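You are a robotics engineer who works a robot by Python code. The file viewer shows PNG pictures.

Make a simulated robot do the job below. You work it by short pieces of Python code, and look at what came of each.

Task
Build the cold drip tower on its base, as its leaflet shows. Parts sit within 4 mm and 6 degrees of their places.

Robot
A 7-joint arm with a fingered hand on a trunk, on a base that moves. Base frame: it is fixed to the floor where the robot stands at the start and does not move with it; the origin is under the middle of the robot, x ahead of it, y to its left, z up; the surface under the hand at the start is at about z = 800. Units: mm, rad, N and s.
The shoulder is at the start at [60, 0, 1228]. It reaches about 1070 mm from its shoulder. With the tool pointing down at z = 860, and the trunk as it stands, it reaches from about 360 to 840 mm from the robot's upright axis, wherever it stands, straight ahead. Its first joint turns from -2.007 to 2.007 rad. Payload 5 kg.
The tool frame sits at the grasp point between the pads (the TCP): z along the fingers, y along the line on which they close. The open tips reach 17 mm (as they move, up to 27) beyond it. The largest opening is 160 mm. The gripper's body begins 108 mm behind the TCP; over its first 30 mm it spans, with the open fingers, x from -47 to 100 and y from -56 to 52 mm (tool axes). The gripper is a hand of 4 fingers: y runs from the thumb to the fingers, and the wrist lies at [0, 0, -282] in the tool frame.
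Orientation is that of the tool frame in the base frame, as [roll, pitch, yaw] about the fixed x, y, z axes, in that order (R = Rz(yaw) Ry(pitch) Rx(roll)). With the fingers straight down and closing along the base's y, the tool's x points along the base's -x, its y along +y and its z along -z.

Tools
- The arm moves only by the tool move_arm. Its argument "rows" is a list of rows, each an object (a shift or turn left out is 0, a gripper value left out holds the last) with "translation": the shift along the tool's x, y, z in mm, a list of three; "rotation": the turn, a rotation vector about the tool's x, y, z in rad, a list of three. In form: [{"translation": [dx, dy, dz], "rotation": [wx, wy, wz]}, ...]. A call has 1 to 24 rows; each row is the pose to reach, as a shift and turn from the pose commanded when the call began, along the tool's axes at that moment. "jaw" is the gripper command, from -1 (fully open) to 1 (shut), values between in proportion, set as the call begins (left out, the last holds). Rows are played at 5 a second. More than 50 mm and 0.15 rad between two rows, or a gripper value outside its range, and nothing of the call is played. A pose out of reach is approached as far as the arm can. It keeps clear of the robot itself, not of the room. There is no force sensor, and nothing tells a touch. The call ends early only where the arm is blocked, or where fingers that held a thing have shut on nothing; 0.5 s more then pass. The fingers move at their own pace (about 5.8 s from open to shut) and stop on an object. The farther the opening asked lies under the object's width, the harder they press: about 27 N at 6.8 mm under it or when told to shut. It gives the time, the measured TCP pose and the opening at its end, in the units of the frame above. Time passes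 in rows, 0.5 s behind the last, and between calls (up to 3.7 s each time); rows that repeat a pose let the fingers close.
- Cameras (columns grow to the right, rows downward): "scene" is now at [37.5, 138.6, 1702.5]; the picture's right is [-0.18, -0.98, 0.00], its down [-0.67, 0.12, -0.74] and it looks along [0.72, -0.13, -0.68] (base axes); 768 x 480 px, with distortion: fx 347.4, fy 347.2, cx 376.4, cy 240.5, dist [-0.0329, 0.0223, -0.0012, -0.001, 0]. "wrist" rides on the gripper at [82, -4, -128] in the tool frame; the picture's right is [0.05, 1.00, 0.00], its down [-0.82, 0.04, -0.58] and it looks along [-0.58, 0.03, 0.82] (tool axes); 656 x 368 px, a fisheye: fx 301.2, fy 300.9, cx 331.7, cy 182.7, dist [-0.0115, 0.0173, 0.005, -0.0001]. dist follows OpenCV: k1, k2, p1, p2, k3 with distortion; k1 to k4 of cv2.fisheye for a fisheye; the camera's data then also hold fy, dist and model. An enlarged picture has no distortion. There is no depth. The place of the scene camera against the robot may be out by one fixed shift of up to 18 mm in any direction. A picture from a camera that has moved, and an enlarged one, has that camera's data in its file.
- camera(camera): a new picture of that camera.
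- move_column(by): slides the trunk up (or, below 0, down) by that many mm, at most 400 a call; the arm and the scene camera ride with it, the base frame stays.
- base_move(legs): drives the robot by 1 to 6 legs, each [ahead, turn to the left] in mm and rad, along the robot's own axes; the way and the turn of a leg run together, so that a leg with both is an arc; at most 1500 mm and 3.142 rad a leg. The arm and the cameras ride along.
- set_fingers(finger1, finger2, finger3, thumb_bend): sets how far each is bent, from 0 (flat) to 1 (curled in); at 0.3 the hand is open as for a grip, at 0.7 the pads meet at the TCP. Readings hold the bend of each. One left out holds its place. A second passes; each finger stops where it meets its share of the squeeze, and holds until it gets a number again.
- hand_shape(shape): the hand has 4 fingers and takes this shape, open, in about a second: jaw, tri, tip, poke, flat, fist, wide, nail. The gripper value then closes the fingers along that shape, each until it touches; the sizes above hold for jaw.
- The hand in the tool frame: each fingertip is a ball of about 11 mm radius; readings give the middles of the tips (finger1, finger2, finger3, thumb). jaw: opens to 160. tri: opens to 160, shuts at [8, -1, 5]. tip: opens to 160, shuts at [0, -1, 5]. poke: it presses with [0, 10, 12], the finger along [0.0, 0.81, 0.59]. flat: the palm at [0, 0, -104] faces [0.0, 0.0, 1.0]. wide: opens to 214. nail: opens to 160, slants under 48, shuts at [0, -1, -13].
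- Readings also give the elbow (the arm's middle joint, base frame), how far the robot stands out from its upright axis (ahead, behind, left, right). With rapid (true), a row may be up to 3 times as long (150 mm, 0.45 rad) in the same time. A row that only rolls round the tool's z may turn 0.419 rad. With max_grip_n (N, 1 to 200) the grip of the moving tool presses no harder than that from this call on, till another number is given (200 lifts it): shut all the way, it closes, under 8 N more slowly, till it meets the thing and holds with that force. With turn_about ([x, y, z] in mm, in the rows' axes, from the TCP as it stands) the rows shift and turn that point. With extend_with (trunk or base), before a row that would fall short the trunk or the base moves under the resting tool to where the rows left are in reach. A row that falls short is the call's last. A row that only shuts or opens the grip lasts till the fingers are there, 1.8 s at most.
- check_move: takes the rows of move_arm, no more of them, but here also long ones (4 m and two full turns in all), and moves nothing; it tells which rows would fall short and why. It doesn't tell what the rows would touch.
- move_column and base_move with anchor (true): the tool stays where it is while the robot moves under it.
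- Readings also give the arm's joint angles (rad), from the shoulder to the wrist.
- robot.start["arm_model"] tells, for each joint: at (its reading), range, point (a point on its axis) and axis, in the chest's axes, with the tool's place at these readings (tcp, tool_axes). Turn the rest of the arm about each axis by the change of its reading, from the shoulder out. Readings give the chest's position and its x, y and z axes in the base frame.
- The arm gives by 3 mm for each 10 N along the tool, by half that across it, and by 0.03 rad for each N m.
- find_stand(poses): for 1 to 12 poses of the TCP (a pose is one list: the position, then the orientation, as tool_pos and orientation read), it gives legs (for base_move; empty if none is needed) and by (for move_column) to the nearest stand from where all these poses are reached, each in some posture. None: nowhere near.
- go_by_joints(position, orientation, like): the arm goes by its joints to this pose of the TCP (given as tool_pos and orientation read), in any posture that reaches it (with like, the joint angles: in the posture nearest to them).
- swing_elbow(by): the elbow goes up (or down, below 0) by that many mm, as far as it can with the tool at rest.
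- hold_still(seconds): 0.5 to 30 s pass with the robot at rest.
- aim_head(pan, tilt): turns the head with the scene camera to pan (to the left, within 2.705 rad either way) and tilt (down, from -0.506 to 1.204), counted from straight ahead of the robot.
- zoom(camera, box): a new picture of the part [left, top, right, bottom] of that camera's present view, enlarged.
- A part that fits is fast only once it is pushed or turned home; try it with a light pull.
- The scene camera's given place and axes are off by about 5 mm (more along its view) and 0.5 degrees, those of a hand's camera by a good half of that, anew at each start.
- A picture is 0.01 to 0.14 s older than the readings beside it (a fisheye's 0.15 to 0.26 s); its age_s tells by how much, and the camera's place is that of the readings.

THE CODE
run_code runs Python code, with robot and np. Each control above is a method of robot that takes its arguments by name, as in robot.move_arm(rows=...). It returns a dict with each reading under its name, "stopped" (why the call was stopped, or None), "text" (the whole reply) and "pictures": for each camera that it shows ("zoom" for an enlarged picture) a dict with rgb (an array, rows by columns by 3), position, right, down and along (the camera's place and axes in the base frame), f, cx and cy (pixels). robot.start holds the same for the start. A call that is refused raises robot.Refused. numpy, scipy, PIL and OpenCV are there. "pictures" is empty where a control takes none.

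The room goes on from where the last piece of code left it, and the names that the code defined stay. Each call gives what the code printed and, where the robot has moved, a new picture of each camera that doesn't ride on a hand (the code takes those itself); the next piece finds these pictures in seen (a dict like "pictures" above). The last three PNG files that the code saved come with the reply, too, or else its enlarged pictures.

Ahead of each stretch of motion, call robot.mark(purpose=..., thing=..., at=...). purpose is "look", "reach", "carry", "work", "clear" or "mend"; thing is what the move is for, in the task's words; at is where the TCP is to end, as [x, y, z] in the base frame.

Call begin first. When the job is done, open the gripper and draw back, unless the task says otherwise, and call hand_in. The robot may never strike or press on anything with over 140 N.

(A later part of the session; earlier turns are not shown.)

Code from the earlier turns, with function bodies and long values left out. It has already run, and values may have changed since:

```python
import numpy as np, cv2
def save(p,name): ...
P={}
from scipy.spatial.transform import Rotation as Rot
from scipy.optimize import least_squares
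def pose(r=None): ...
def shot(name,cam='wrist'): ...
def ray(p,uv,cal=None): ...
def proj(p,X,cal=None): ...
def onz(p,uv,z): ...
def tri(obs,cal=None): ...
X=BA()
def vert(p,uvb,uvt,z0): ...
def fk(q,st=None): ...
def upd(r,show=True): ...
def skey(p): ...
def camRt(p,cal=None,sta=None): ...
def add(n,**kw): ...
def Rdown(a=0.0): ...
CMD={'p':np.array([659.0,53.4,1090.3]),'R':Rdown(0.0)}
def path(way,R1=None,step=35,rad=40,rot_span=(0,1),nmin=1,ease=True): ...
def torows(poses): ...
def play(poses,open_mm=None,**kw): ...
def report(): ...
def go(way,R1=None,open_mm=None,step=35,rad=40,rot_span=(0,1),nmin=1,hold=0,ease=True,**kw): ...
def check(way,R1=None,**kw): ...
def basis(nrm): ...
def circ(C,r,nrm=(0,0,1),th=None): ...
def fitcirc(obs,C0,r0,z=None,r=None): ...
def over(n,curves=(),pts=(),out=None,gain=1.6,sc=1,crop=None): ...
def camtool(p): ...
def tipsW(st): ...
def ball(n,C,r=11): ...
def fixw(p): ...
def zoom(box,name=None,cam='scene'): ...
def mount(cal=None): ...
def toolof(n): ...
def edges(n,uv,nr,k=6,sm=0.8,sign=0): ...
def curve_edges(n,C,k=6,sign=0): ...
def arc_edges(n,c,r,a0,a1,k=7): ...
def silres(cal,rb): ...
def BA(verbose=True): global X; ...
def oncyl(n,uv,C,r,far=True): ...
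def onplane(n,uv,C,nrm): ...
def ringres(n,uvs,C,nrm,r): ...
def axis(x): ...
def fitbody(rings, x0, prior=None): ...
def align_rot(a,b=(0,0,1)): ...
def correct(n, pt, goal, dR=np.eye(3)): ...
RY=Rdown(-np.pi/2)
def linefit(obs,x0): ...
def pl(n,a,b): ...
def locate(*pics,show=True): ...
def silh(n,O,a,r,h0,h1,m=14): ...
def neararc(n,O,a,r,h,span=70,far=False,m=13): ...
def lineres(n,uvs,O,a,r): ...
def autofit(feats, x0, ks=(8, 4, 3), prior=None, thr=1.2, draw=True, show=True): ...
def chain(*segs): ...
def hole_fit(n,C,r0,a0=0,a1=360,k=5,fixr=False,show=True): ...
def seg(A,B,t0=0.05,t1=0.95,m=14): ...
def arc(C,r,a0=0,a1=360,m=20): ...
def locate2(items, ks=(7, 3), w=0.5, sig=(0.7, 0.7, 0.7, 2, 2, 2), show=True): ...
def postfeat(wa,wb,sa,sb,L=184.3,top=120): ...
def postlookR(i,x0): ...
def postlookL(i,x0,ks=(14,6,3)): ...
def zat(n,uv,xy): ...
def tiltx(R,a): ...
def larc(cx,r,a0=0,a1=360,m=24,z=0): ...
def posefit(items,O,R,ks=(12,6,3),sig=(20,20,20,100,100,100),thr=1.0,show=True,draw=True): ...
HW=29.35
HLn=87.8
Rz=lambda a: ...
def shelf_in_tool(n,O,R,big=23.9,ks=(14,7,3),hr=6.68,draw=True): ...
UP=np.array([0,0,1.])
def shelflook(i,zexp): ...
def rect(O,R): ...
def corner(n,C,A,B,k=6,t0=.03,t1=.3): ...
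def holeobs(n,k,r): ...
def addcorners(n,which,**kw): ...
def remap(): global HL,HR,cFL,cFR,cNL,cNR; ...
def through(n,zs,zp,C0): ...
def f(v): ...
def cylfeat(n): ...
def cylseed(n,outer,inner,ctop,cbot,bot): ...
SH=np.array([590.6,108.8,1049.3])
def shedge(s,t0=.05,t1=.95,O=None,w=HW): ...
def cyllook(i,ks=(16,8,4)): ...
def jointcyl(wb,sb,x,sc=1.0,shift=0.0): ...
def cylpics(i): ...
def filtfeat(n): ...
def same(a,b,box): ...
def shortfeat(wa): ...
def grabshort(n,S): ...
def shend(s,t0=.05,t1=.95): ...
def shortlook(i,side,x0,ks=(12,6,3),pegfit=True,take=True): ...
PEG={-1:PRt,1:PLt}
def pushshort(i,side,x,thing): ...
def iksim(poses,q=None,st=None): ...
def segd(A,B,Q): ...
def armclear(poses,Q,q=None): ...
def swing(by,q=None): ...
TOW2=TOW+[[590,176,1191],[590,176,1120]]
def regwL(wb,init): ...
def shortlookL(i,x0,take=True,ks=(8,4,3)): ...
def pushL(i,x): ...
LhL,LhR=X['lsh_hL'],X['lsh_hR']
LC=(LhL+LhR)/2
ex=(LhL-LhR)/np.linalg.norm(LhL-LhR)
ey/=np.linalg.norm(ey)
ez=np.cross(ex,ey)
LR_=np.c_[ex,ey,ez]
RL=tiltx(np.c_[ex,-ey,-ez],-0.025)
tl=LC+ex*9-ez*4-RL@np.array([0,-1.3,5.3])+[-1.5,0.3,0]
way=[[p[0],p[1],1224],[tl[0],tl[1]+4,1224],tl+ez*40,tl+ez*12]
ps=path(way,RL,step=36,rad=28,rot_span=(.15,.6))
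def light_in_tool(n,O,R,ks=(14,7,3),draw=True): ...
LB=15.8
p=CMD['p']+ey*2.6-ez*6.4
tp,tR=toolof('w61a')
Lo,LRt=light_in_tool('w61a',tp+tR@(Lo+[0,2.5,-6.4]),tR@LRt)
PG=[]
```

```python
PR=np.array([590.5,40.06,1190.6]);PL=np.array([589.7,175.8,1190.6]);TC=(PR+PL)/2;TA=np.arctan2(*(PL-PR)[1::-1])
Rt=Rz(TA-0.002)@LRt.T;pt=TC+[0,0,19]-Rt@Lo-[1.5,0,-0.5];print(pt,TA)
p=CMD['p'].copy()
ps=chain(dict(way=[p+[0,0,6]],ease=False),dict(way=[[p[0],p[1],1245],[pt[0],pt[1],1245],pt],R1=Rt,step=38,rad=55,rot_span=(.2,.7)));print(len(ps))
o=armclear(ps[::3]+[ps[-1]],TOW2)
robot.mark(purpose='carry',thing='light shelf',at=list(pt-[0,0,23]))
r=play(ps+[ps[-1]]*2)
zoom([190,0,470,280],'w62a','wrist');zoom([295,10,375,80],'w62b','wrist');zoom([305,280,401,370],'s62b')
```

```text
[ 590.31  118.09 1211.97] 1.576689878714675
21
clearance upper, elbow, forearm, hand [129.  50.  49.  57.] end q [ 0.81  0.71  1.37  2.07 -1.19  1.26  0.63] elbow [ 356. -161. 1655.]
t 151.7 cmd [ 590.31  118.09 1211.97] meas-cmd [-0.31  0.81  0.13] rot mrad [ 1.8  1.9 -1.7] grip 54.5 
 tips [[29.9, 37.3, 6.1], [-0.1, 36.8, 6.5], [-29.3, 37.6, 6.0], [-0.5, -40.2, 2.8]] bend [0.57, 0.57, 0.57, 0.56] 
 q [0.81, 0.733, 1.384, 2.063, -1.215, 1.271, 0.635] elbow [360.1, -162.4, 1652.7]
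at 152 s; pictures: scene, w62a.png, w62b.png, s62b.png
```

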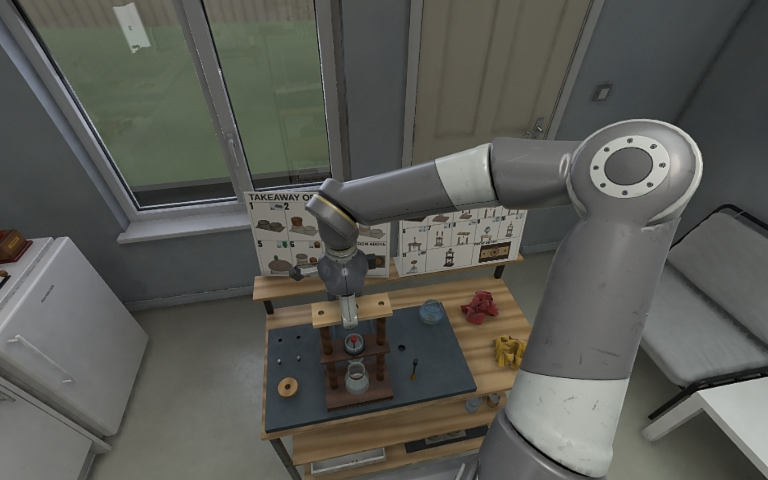

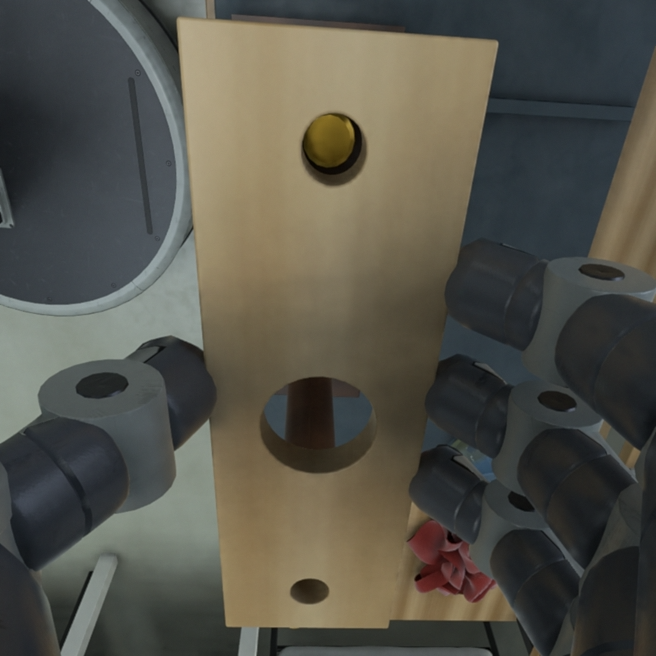

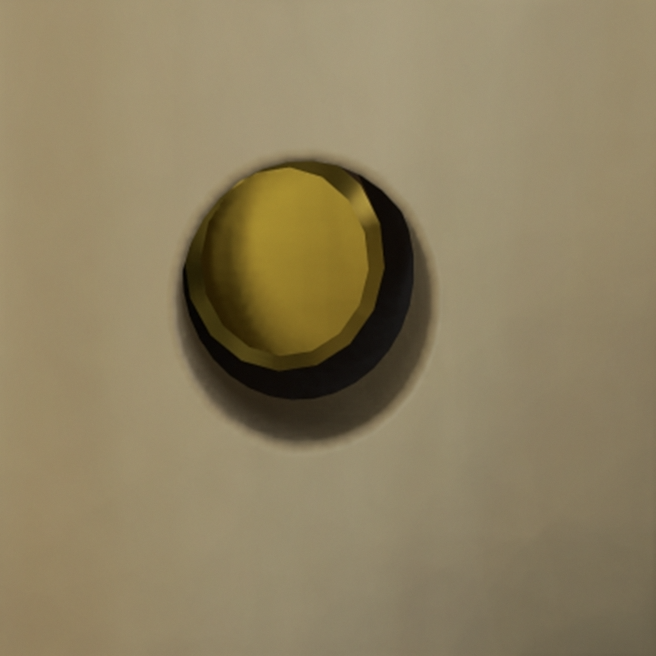

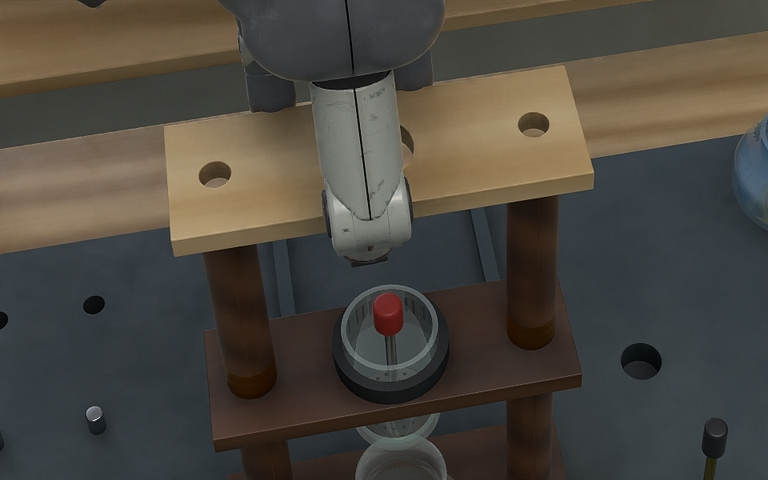

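```python
def lightlook(i,pegpts=None,take=True,off0=None):
    wa,wb,sb='w%da'%i,'w%db'%i,'s%db'%i
    if take: zoom([190,0,470,280],wa,'wrist');zoom([295,10,375,80],wb,'wrist');zoom([305,280,401,370],sb)
    tp,tR=toolof(wa)
    it=[(wa,larc(68,6.7)),(wa,larc(-68,6.7)),(wa,larc(0,LB,m=40)),(wa,seg([-HLn,HW,0],[HLn,HW,0])),(wa,seg([-HLn,-HW,0],[HLn,-HW,0])),(wa,seg([-HLn,HW,0],[-HLn,-HW,0]))]
    O,R=posefit(it,tp+tR@Lo,tR@LRt,ks=(6,4,3),draw=False,show=False)
    hl=O+R@[68,0,-11.8]
    hb=hole_fit(wb,hl,6.5,190,350,k=8,fixr=True,show=False)
    if pegpts: pg=fitcirc([(wb,pegpts)],PL,5.9,z=PL[2]-.9)[0];pg=np.r_[pg[:2],pg[3]]
    else: pg=hole_fit(wb,np.r_[hb[:2]-off0,PL[2]-.9],5.9,190,380,k=7,fixr=True,show=False)
    print('wrist: hole-peg',hb[:2]-pg[:2],'r',pg[2],'gap',hl[2]-PL[2],'tilt',(Rot.from_matrix(R).as_euler('xyz')*1000).round(1),TA*1000)
    locate2([(sb,shend(1,.1,.95)),(sb,shend(-1,.3,.95)),(sb,shedge(1,.02,.98,SH-[0,0,11.8]))],ks=(6,4,3),show=False)
    for nm,sx,G in (('L',68,PG[1]),('R',-68,PG[0])):
        H=O+R@[sx,0,0];c=hole_fit(sb,H,6.75,k=7,show=False);print('scene',nm,c[:2]-G[:2],H[2])
    over(wb,[arc(np.r_[hb[:2],hl[2]],6.5,m=40),arc(np.r_[pg[:2],PL[2]-.9],pg[2],m=40)])
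    return hb[:2]-pg[:2],hl[2]-PL[2]
off,gap=lightlook(62,[(187,265),(385,268),(283,370),(215,340),(350,343)],take=False)
```

```text
wrist: hole-peg [0.47 0.47] r 5.970084111999444 gap 7.454961609240627 tilt [   2.2   -0.3 1573.7] 1576.689878714675
scene L [-0.05  0.5 ] 1209.8549319088445
scene R [0.04 0.1 ] 1209.8111829353882
at 152 s; pictures: o_w62b.png
```

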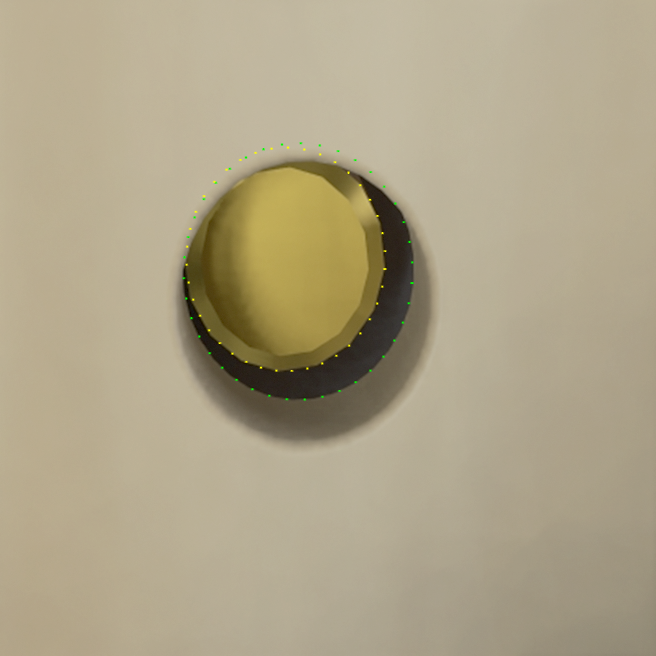

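```python
r=go([CMD['p']+[-0.45,-0.35,-4.8]],nmin=2,hold=1)
off,gap=lightlook(63,off0=np.zeros(2))
```

```text
t 152.4 cmd [ 589.86  117.74 1207.17] meas-cmd [ 1.24  2.76 -0.57] rot mrad [ 1.8  1.9 -1.7] grip 54.5 
 tips [[29.9, 37.3, 6.1], [-0.1, 36.8, 6.5], [-29.3, 37.6, 6.0], [-0.5, -40.2, 2.8]] bend [0.57, 0.57, 0.57, 0.56] 
 q [0.801, 0.738, 1.372, 2.066, -1.22, 1.26, 0.644] elbow [358.8, -164.9, 1649.5]
wrist: hole-peg [ 0.41 -0.07] r 5.90003953126303 gap 2.0415822526692864 tilt [   0.6   -0.5 1573.8] 1576.689878714675
scene L [0.47 0.49] 1204.4415790435814
scene R [0.66 0.12] 1204.3750954993266
at 152 s; pictures: scene, w63b.png, s63b.png, o_w63b.png
```

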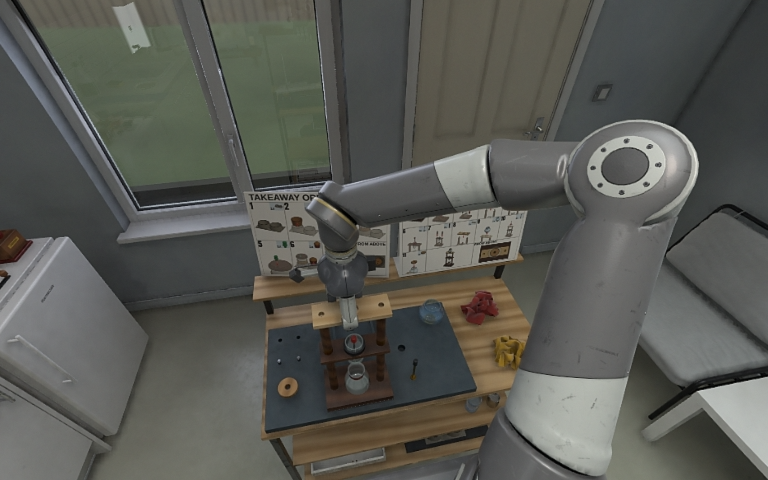

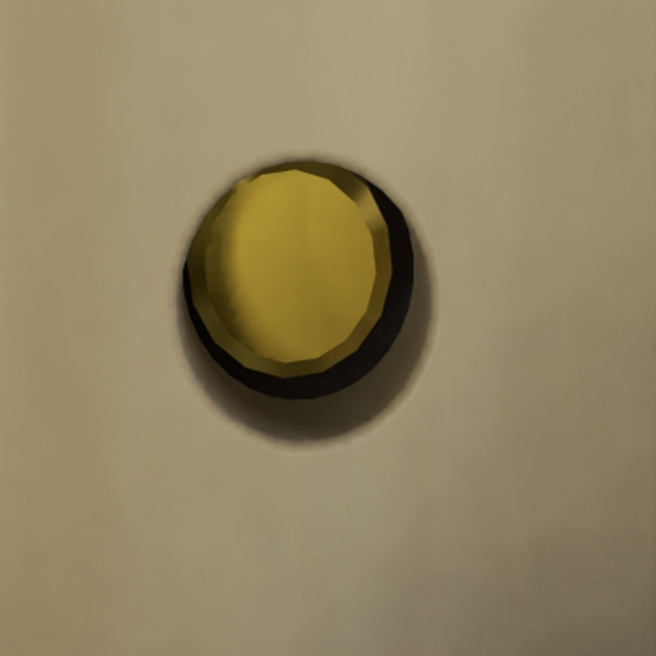

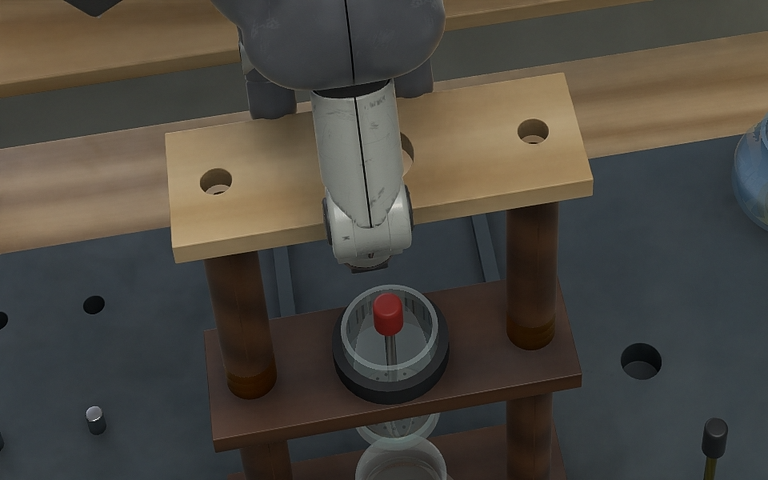

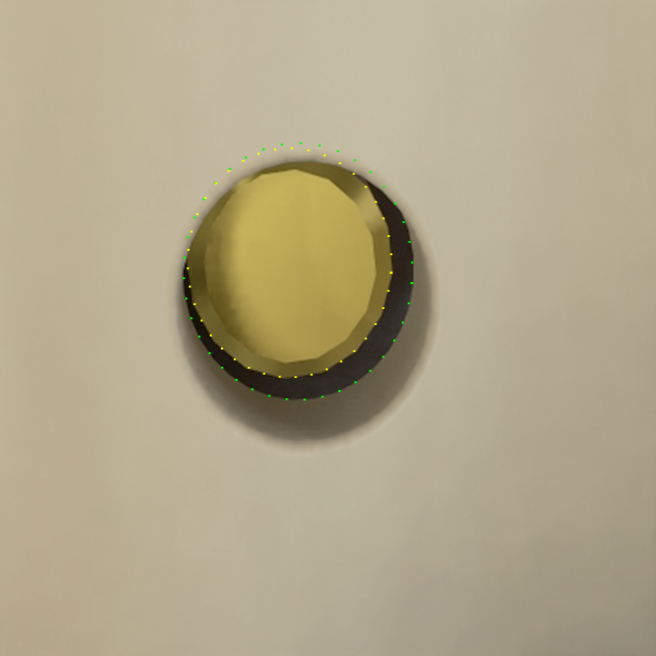

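```python
p=CMD['p']+[-0.45,0,0]
robot.mark(purpose='work',thing='light shelf',at=list(p-[0,0,19]))
r=play([(p-[0,0,d],CMD['R']) for d in (0.8,2.2,4,6,8)])
zoom([190,0,470,280],'w64a','wrist');zoom([305,280,401,370],'s64b')
```

```text
t 153.9 cmd [ 589.41  117.74 1199.17] meas-cmd [ 1.39 -0.14  0.53] rot mrad [ 1.8  1.9 -1.7] grip 54.5 
 tips [[29.9, 37.3, 6.1], [-0.1, 36.8, 6.5], [-29.3, 37.6, 6.0], [-0.5, -40.2, 2.8]] bend [0.57, 0.57, 0.57, 0.56] 
 q [0.794, 0.745, 1.356, 2.075, -1.229, 1.243, 0.658] elbow [365.6, -162.5, 1647.9]
at 154 s; pictures: scene, w64a.png, s64b.png
```

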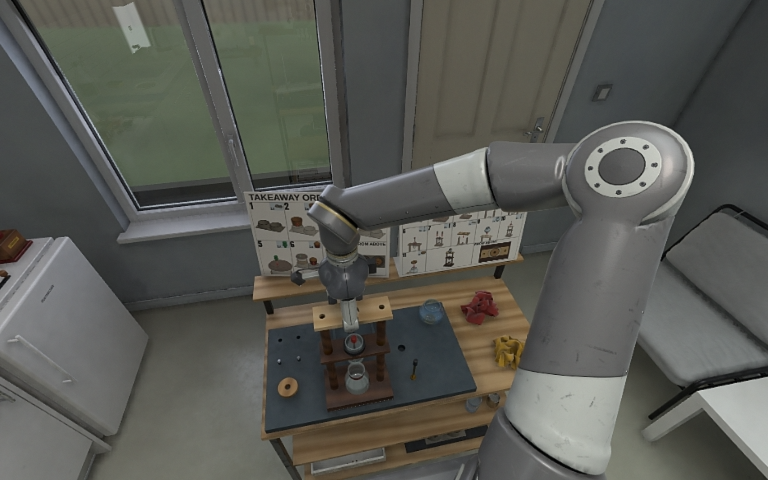

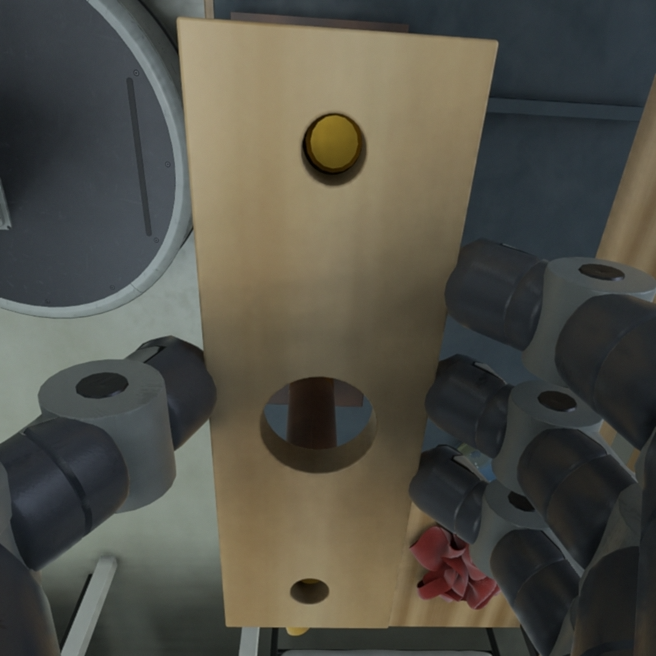

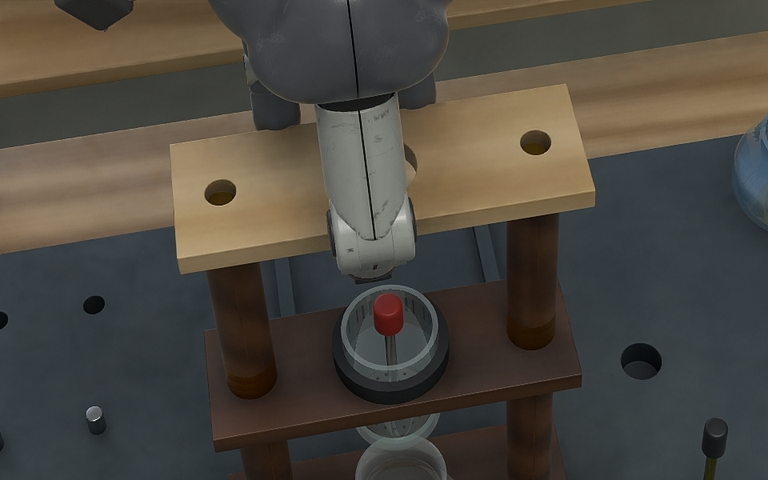

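```python
p=CMD['p'].copy()
r=play([(p-[0,0,d],CMD['R']) for d in (3.5,7.5,10.5,12)])
robot.mark(purpose='clear',thing='light shelf',at=list(CMD['p']+[0,0,45]))
r=upd(robot.hand_shape(shape='tip'),False);report()
zoom([190,0,470,280],'w65a','wrist');zoom([305,280,401,370],'s65b');zoom([405,295,457,330],'s65g')
```

```text
t 155.0 cmd [ 589.41  117.74 1187.17] meas-cmd [1.69 1.46 1.03] rot mrad [ 3.8 -2.1 -1.7] grip 54.5 
 tips [[29.9, 37.3, 6.1], [-0.1, 36.8, 6.5], [-29.3, 37.6, 6.0], [-0.5, -40.2, 2.8]] bend [0.57, 0.57, 0.57, 0.56] 
 q [0.782, 0.768, 1.34, 2.084, -1.257, 1.229, 0.684] elbow [371.4, -166.1, 1640.8]
t 155.9 cmd [ 589.41  117.74 1187.17] meas-cmd [ 0.29  1.06 -0.47] rot mrad [ 1.8 -2.1 -1.7] grip 160.0 
 tips [[30.4, 120.6, -11.9], [-0.6, 88.0, 7.0], [-30.5, 117.1, -9.3], [0.1, -88.6, 6.8]] bend [0.05, 0.31, 0.08, 0.31] 
 q [0.78, 0.768, 1.337, 2.084, -1.257, 1.227, 0.686] elbow [371.2, -166.9, 1640.3]
at 156 s; pictures: scene, w65a.png, s65b.png, s65g.png
```

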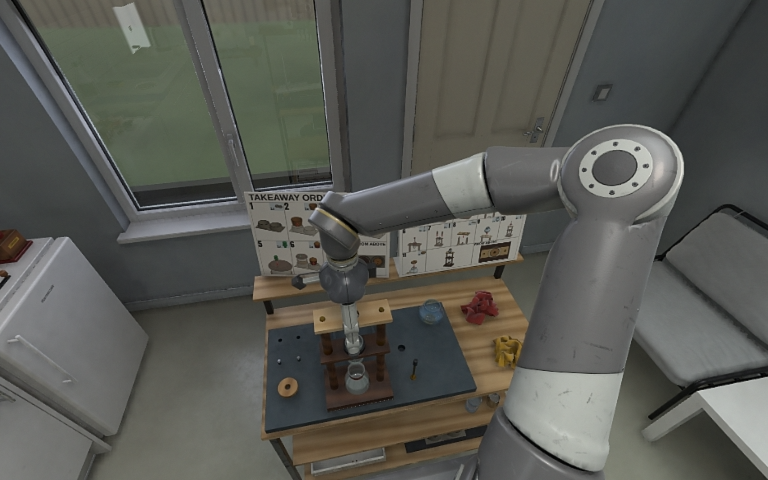

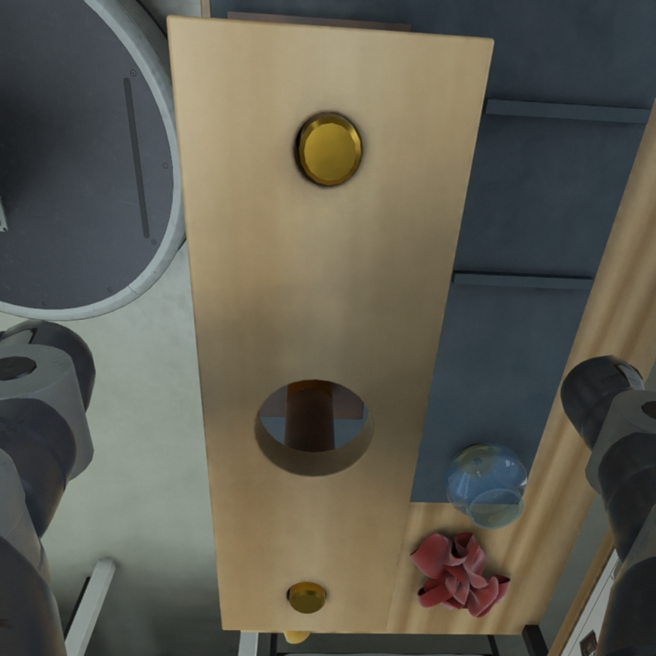

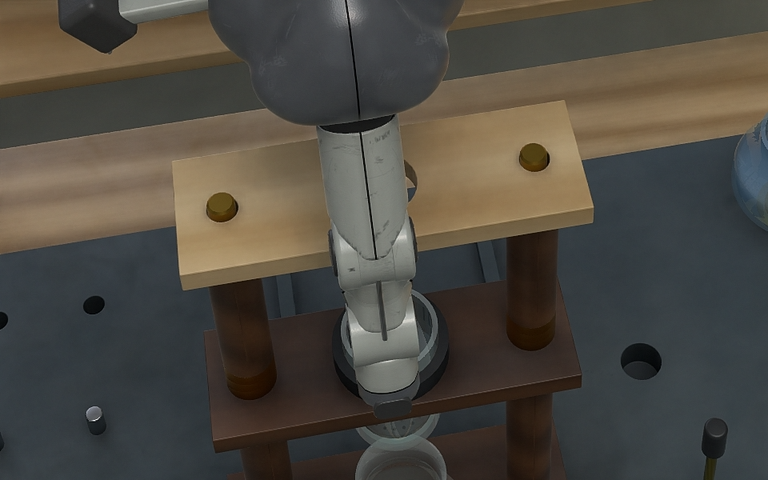

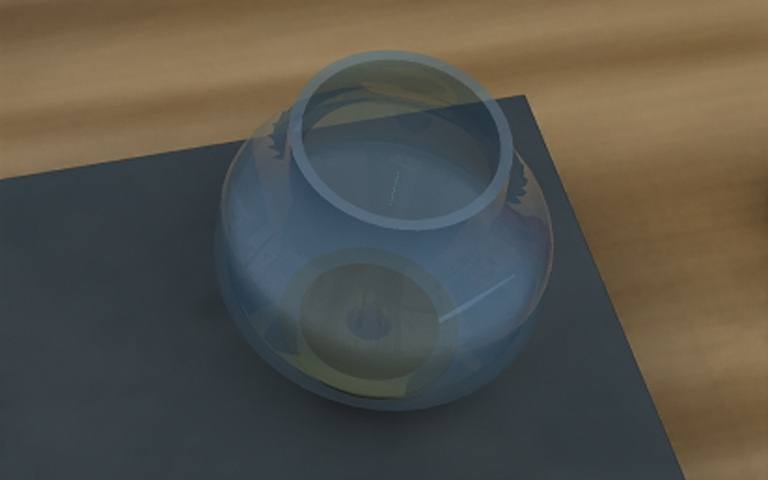

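```python
g,e=fitcirc([('w3b',[(175,484),(382,535),(248,413),(312,599)]),('s3a',[(546,329),(688,345),(610,284),(624,390)]),('w4b',[(204,452),(407,510),(262,405)]),('s65g',[(290,131),(513,150),(390,49),(415,230)])],[782,-178,905],27);print(g,e)
GC=g[:3].copy()
print('inner',ringres('s65g',[(301,131),(502,150),(390,58),(415,221)],GC,UP,0))
print('body r',lineres('s65g',[(214,250),(554,245)],GC,UP,0),lineres('w4b',[(514,450),(243,380)],GC,UP,0))
print('floor',tri([('s65g',(369,322)),('w3b',(383,429.5)),('w4b',(438,408))]))
fl=zat('s65g',(369,322),GC);print(fl,ringres('s65g',[(299,320),(440,325),(348,322),(390,324)],fl,UP,0))
print('shelf edge',linefit([('s62b',(0,80)),('s62b',(768,-18)),('w59c',(510,0)),('w59c',(310,380))],[853,980,0]))
locate2([('s65b',shend(1,.1,.95)),('s65b',shend(-1,.3,.95)),('s65b',shedge(1,.02,.98,SH-[0,0,11.8]))],ks=(6,4,3))
tp,tR=toolof('w65a');Lo2,LR2=light_in_tool('w65a',tp+tR@(Lo+[0,-1,0]),tR@LRt,ks=(8,4,3),draw=False)
O2,R2=posefit([('s65b',seg([-HLn,-HW,0],[-HLn,HW,0])),('s65b',seg([HLn,-HW,0],[HLn,HW,0])),('s65b',seg([-HLn,-HW,0],[HLn,-HW,0],.03,.35)),('s65b',seg([-HLn,-HW,0],[HLn,-HW,0],.65,.97)),('s65b',seg([-HLn,HW,-11.8],[HLn,HW,-11.8],.03,.35)),('s65b',seg([-HLn,HW,-11.8],[HLn,HW,-11.8],.68,.97))],[590,108,1186.5],Rz(TA),sig=(20,20,.01,.01,.01,100),ks=(6,4,3),draw=False)
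shot('s65','scene');zoom([470,200,534,240],'l10');zoom([396,228,476,280],'l11')
```

```text
[ 782.59 -175.76  901.71   27.43] 0.4814112466921969
inner [np.float64(24.23381350208349), np.float64(25.094640685510747), np.float64(24.937187983792878), np.float64(24.782518740452744)]
body r [np.float64(41.26333423767567), np.float64(41.771223050096296)] [np.float64(32.733754364434986), np.float64(33.132914677508595)]
floor (array([ 782.49, -176.04,  823.73]), array([0.6 , 0.08, 0.68]))
[ 782.4  -176.16  824.77] [np.float64(18.01826357148289), np.float64(18.237013592724047), np.float64(5.4214022997311035), np.float64(5.3842567772401795)]
shelf edge (array([ 808.99, 1031.98,    0.02]), array([-0.09,  0.08,  0.26, -0.24]))
loc s65b [-0.03  0.06  0.66  0.34  0.02  0.25] [(14, 1.0), (14, -0.5), (13, -0.2)]
pose [ 587.81  107.37 1186.7 ] rot mrad [ -14.9   -1.7 1575.4] [(24, 0.3, 0.8), (18, 0.6, 0.6), (40, 0.0, 0.2), (14, -0.2, 0.2), (14, -0.0, 0.2), (14, 0.8, 0.8)]
[ 590.99  117.24 1186.63] shelf in tool [-9.85 -3.24 -0.14] tips in shelf
 [[  40.59 -123.58   13.19]
 [   9.43  -91.3    -6.  ]
 [ -20.33 -120.26   10.81]
 [   9.71   85.29   -8.08]]
pose [ 589.71  107.54 1186.5 ] rot mrad [   0.     0.  1576.7] [(14, -0.1, 0.3), (14, 0.1, 0.2), (14, -0.2, 0.2), (14, -0.8, 0.8), (14, 0.2, 0.2), (14, 0.2, 0.2)]
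at 156 s; pictures: s65.png, l10.png, l11.png
```

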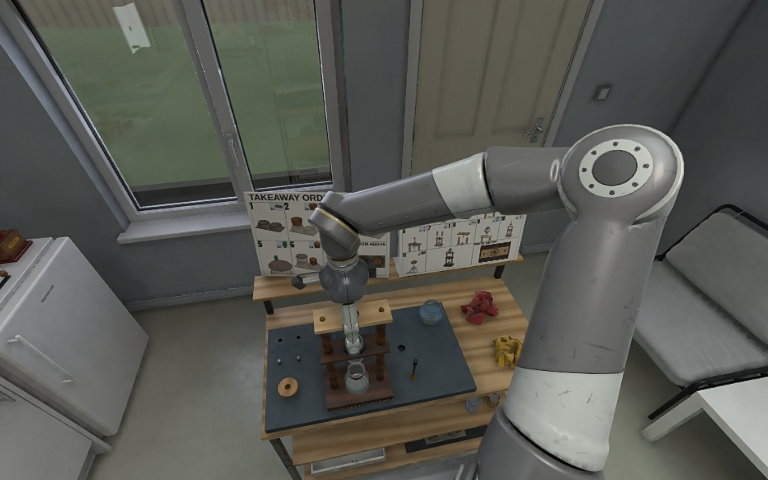

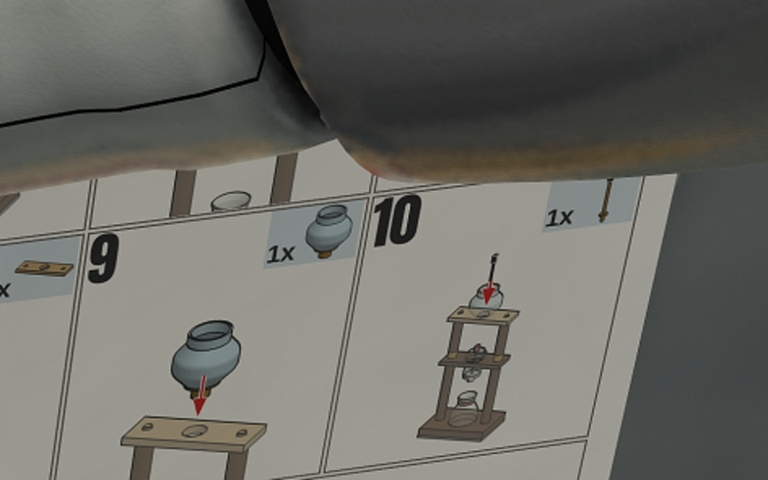

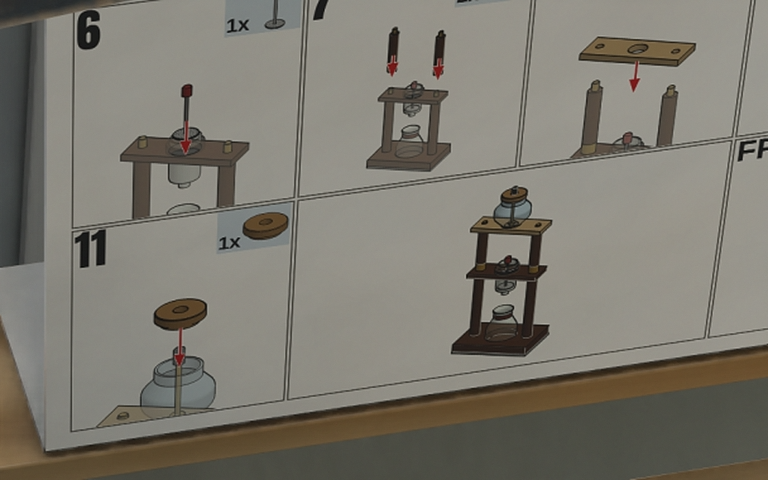

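```python
LS=np.array([589.4,107.5,1186.5]);R0_=Rdown(0)
p=CMD['p'].copy();tgt=np.array([GC[0]-1.5,GC[1]+1.4-1.0,904.0])
way=[[p[0],p[1],1228],[tgt[0],tgt[1],1215],tgt]
ps=path(way,R0_,step=40,rad=50,rot_span=(.1,.42));print(len(ps))
print(max(((q+np.array([[30,124,-14],[-30,124,-14],[0,90,6]])@R.T)[:,0].max()+12) for q,R in ps))
TOW3=TOW2+[[560,20,1187],[619,20,1187],[560,196,1187],[619,196,1187]]
o=armclear(ps[::3]+[ps[-1]],TOW3)
robot.mark(purpose='reach',thing='water globe',at=list(tgt))
r=play(ps+[ps[-1]]*max(0,min(2,24-len(ps))),open_mm=74)
zoom([190,0,470,280],'w66a','wrist');zoom([240,50,420,230],'w66b','wrist');zoom([305,280,465,380],'s66b')
```

```text
34
823.0902847959727
clearance upper, elbow, forearm, hand [264. 232. 187.  67.] end q [ 0.8   1.5   0.98  1.23 -1.62  1.23 -1.58] elbow [ 442. -254. 1372.]
t 163.6 cmd [ 781.09 -175.36  904.  ] meas-cmd [ 0.81 -0.14  0.1 ] rot mrad [ 2.6 -2.   1.6] grip 74.7 
 tips [[29.9, 119.0, -10.5], [0.5, 46.3, 5.4], [-30.5, 124.7, -15.6], [0.6, -49.7, 4.0]] bend [0.05, 0.52, 0.01, 0.51] 
 q [0.798, 1.503, 0.981, 1.232, -1.616, 1.227, -1.576] elbow [441.7, -257.0, 1375.2]
at 164 s; pictures: scene, w66a.png, w66b.png, s66b.png
```

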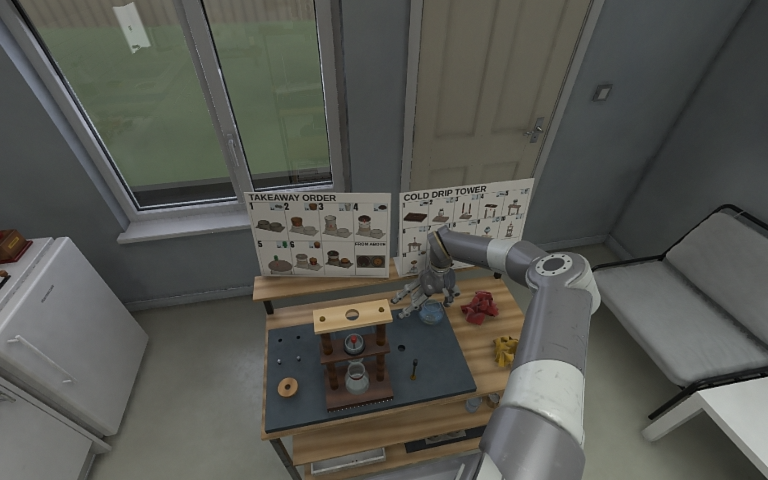

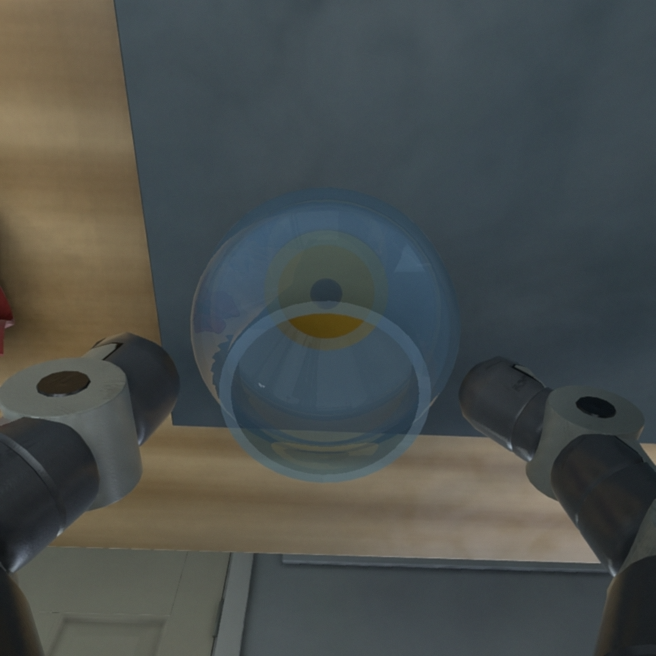

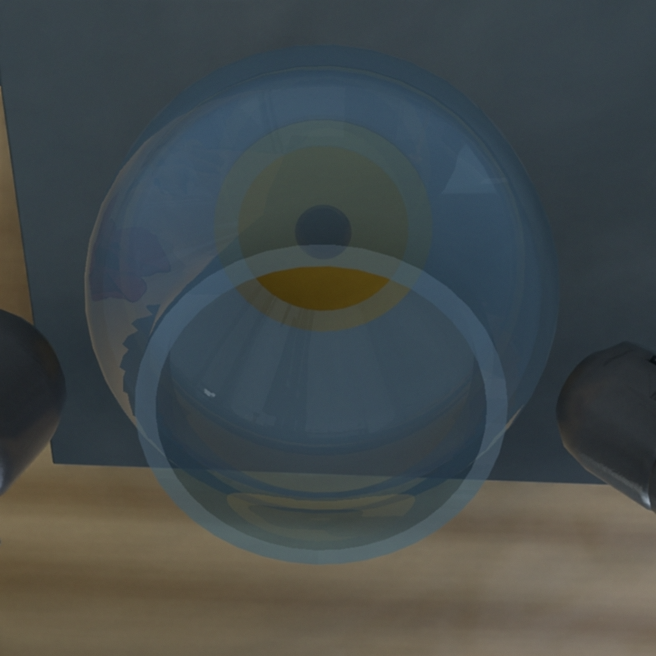

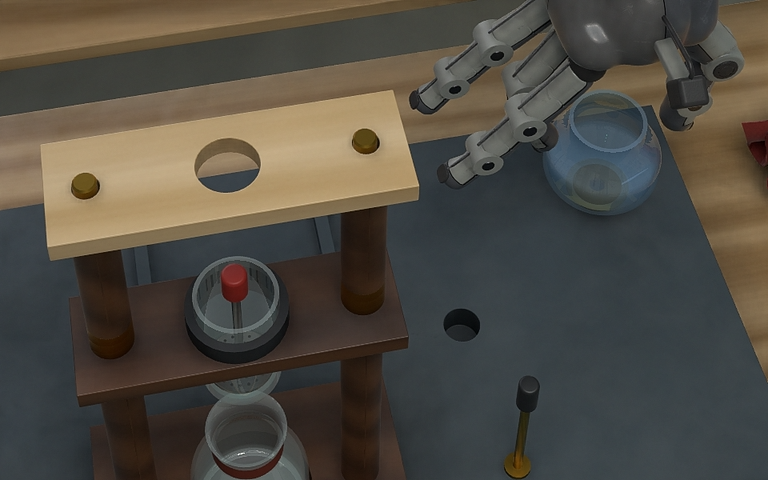

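```python
def globefeat(n): return [(n,'near',GD['ro'],GD['h'],175),(n,'near',GD['ri'],GD['h'],175),(n,'near',GD['rf'],0,175),(n,'near',GD['rh'],0,110)]
Rg=[('w66b',[(136,406),(508,408),(325,244),(320,565)],0,0),('w66b',[(156,406),(487,408),(325,266),(320,550)],0,1),('w66b',[(238,230),(408,230),(324,145),(322,311)],1,2),('w66b',[(295,232),(352,232),(323,204)],1,3)]
def f(v): return np.r_[np.concatenate([ringres(n,u,np.array([v[0],v[1],v[2+i]]),UP,v[4+j]) for n,u,i,j in Rg]),(v[4]-27.43)*10]
s=least_squares(f,[782,-176,902,824,27.4,24.8,18,5.4]);v=s.x;print(v,s.fun.round(1))
GD=dict(ro=v[4],ri=v[5],rf=v[6],rh=v[7],h=v[2]-v[3]);GD={k:float(a) for k,a in GD.items()}
x=autofit(globefeat('w66b'),[v[0],v[1],v[3],0,0],ks=(5,4,3),thr=.5)
tp,tR=toolof('w66b');d=tR.T@(x[:3]+axis(x[3:])*GD['h']-tp);print(tp,d,tR.T@(GC-tp))
```

```text
[ 782.35 -176.06  903.91  827.75   27.43   24.38   17.98    6.02] [-0.1 -0.   0.   0.1  0.  -0.   0.  -0.  -0.  -0.1  0.1  0.1 -0.1  0.   0.  -0. ]
  ('w66b', 'near', 27.429974280912543, 76.15852691253599, 175) 35 med -0.00 mad 0.03
  ('w66b', 'near', 24.377653104655934, 76.15852691253599, 175) 35 med 0.03 mad 0.03
  ('w66b', 'near', 17.982745366692015, 0, 175) 35 med -0.05 mad 0.05
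  ('w66b', 'near', 6.0155568507205, 0, 110) 22 med -0.10 mad 0.00
fit [ 782.41 -176.17  827.49] slope mrad [ 0.3 -0.5]
[ 781.67 -175.62  903.99] [-0.76 -0.59  0.34] [-0.91 -0.15  2.28]
at 164 s; pictures: o_w66b.png
```

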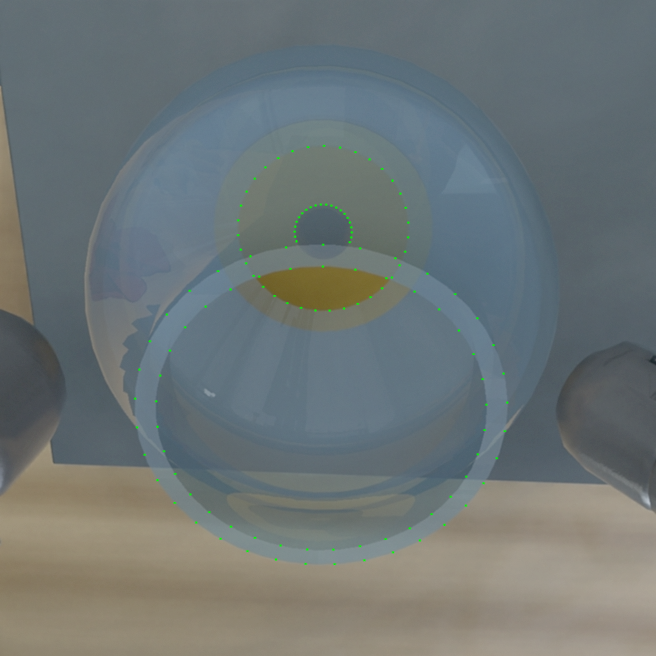

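```python
p=CMD['p']+tR@np.array([-0.8,1.0,2.5])
robot.mark(purpose='reach',thing='water globe',at=list(p))
r=play([(p,CMD['R'])]*6,open_mm=0,max_grip_n=18)
zoom([240,50,420,230],'w67b','wrist')
assert 48<r['grip_width']<57
robot.mark(purpose='carry',thing='water globe',at=[LS[0],LS[1],1265])
r=play([(p+[0,0,d_],CMD['R']) for d_ in (4,11,22,38,56)])
zoom([240,50,420,230],'w68b','wrist');zoom([405,285,457,325],'s68g')
def globe_in_tool(n,Go,ks=(14,7,3),draw=True):
    tp,tR=toolof(n);best=None
    x=autofit(globefeat(n),np.r_[tp+tR@Go[0],(tR@Go[1])[:2]],ks=ks,thr=.5,show=False,draw=draw)
    Go=(tR.T@(x[:3]-tp),tR.T@axis(x[3:]));print(x[:3],x[3:]*1000,'tool',Go[0],Go[1]*1000);return Go,x
Go,x=globe_in_tool('w68b',(np.array([0,-1.5,74.5]),np.array([0,0,-1.])))
```

```text
t 165.2 cmd [ 781.89 -174.36  901.5 ] meas-cmd [ 2.01 -0.74  0.1 ] rot mrad [ 2.6 -2.   3.6] grip 49.7 
 tips [[29.2, 117.0, -7.6], [0.2, 35.5, 6.3], [-30.0, 116.8, -8.5], [-0.1, -36.9, 5.0]] bend [0.08, 0.58, 0.09, 0.57] 
 q [0.792, 1.508, 0.977, 1.225, -1.616, 1.223, -1.574] elbow [443.7, -252.6, 1369.2]
t 166.7 cmd [ 781.89 -174.36  957.5 ] meas-cmd [ 1.01  1.86 -0.5 ] rot mrad [ 2.6 -2.   3.6] grip 49.0 
 tips [[30.3, 101.7, 1.9], [0.2, 35.5, 6.3], [-29.7, 95.3, 3.8], [-0.1, -36.9, 5.0]] bend [0.19, 0.58, 0.26, 0.57] 
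 q [0.82, 1.41, 1.014, 1.293, -1.588, 1.286, -1.585] elbow [434.6, -257.5, 1408.7]
[ 781.3  -175.03  883.97] [13.59  8.05] tool [ 2.02 -2.2  73.11] [ -15.7     9.63 -999.83]
at 167 s; pictures: scene, w68b.png, s68g.png, o_w68b.png
```

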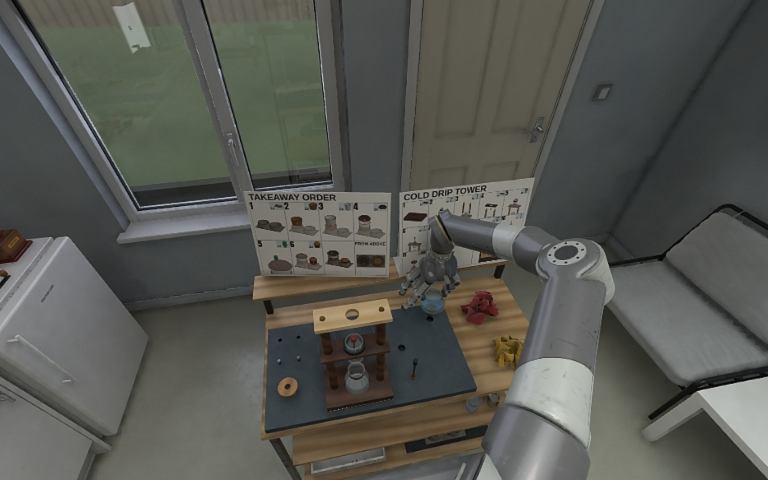

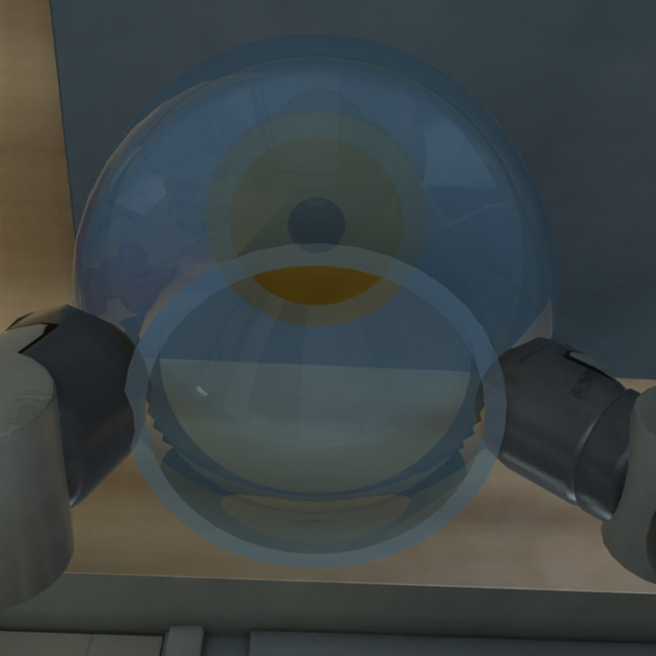

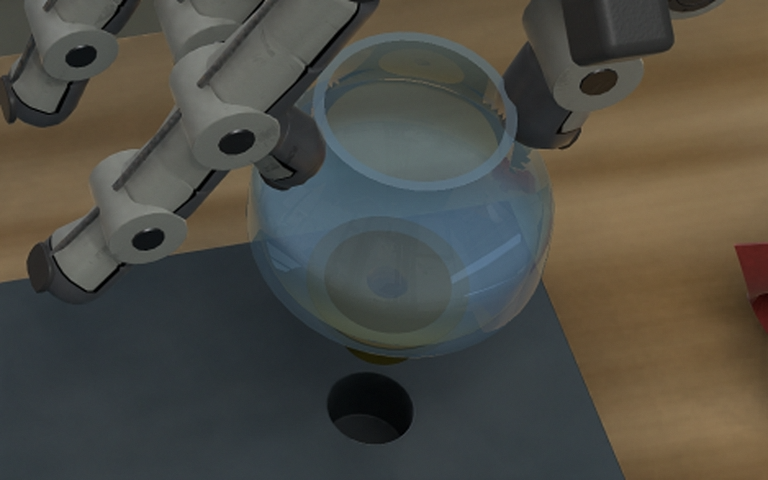

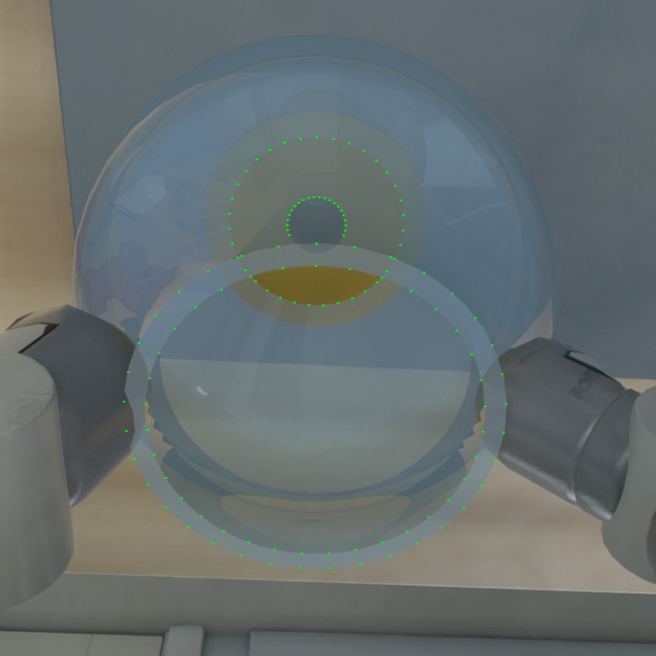

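```python
print('spout bottom',oncyl('s68g',(388,364),x[:3],10,far=False),x[2])
locate2([('s66b',shend(1,.1,.95)),('s66b',shend(-1,.3,.95)),('s66b',shedge(1,.02,.98,SH-[0,0,11.8]))],ks=(6,4,3))
c=hole_fit('s66b',LS,15.8)
Rg_=align_rot(RY@Go[1])@RY
pt=LS+[0,0,33]-Rg_@Go[0]-[1.0,0.8,0];print(pt)
p=CMD['p'].copy()
ps=path([[p[0]-40,p[1],1335],[pt[0],pt[1],1335],pt],Rg_,step=42,rad=110,rot_span=(.38,.9));print(len(ps))
print(max(((q+np.array([[30,124,-14],[-30,124,-14],[0,90,6]])@R.T)[:,0].max()+12) for q,R in ps))
print([q.round(0) for q,R in ps[10:]])
print(robot.check_move(rows=torows(ps))['text'])
```

```text
spout bottom [ 771.36 -173.91  858.38] 883.9688718476654
loc s66b [-0.01  0.07  0.45  0.21  0.1   0.08] [(14, 1.0), (14, -0.5), (14, -0.3)]
s66b circle [589.7  107.62  15.83] off [0.3  0.12] n 30 mad 0.01
[ 589.9   105.83 1292.65]
22
822.2107610728966
[array([ 738., -159., 1295.]), array([ 721., -133., 1322.]), array([ 702., -100., 1333.]), array([ 683.,  -66., 1335.]), array([ 665.,  -33., 1335.]), array([ 648.,   -1., 1335.]), array([ 632.,   28., 1335.]), array([ 618.,   54., 1333.]), array([ 605.,   78., 1330.]), array([ 594.,   98., 1324.]), array([ 590.,  106., 1309.]), array([ 590.,  106., 1293.])]
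every row is in reach
fingertips at the last pose, as now bent (base frame): [[693.0, 136.0, 1291.0], [626.0, 106.0, 1287.0], [687.0, 76.0, 1290.0], [554.0, 106.0, 1288.0]]
at 167 s; pictures: scene
```

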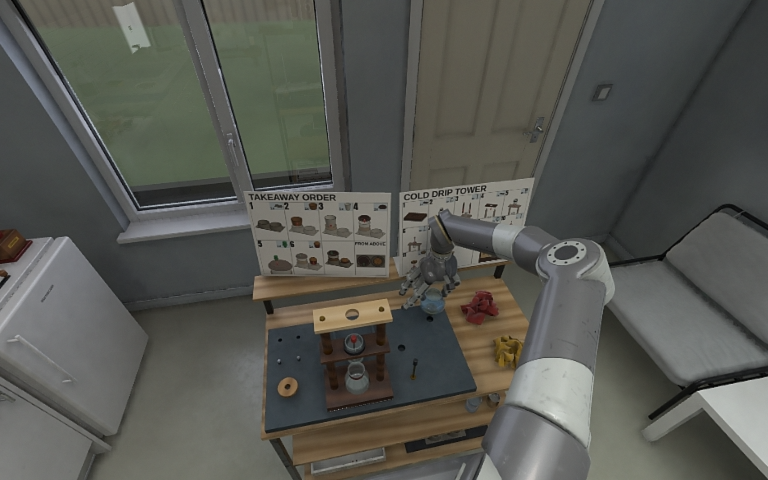

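```python
LS=np.array([589.6,107.6,1186.5]);LRz=Rz(1.5765)
r=play(ps+[ps[-1]]*2)
def globepics(i): zoom([190,0,470,280],'w%da'%i,'wrist');zoom([240,50,420,230],'w%db'%i,'wrist');zoom([305,270,401,345],'s%db'%i)
globepics(69)
```

```text
t 171.7 cmd [ 589.9   105.83 1292.65] meas-cmd [2.6  1.27 0.15] rot mrad [ 0.7 -2.   2.3] grip 49.0 
 tips [[30.3, 101.7, 1.9], [0.2, 35.5, 6.3], [-29.7, 95.3, 3.8], [-0.1, -36.9, 5.0]] bend [0.19, 0.58, 0.26, 0.57] 
 q [0.902, 0.541, 1.443, 1.962, -1.002, 1.391, 0.384] elbow [306.0, -133.9, 1697.4]
at 172 s; pictures: scene, w69a.png, w69b.png, s69b.png
```

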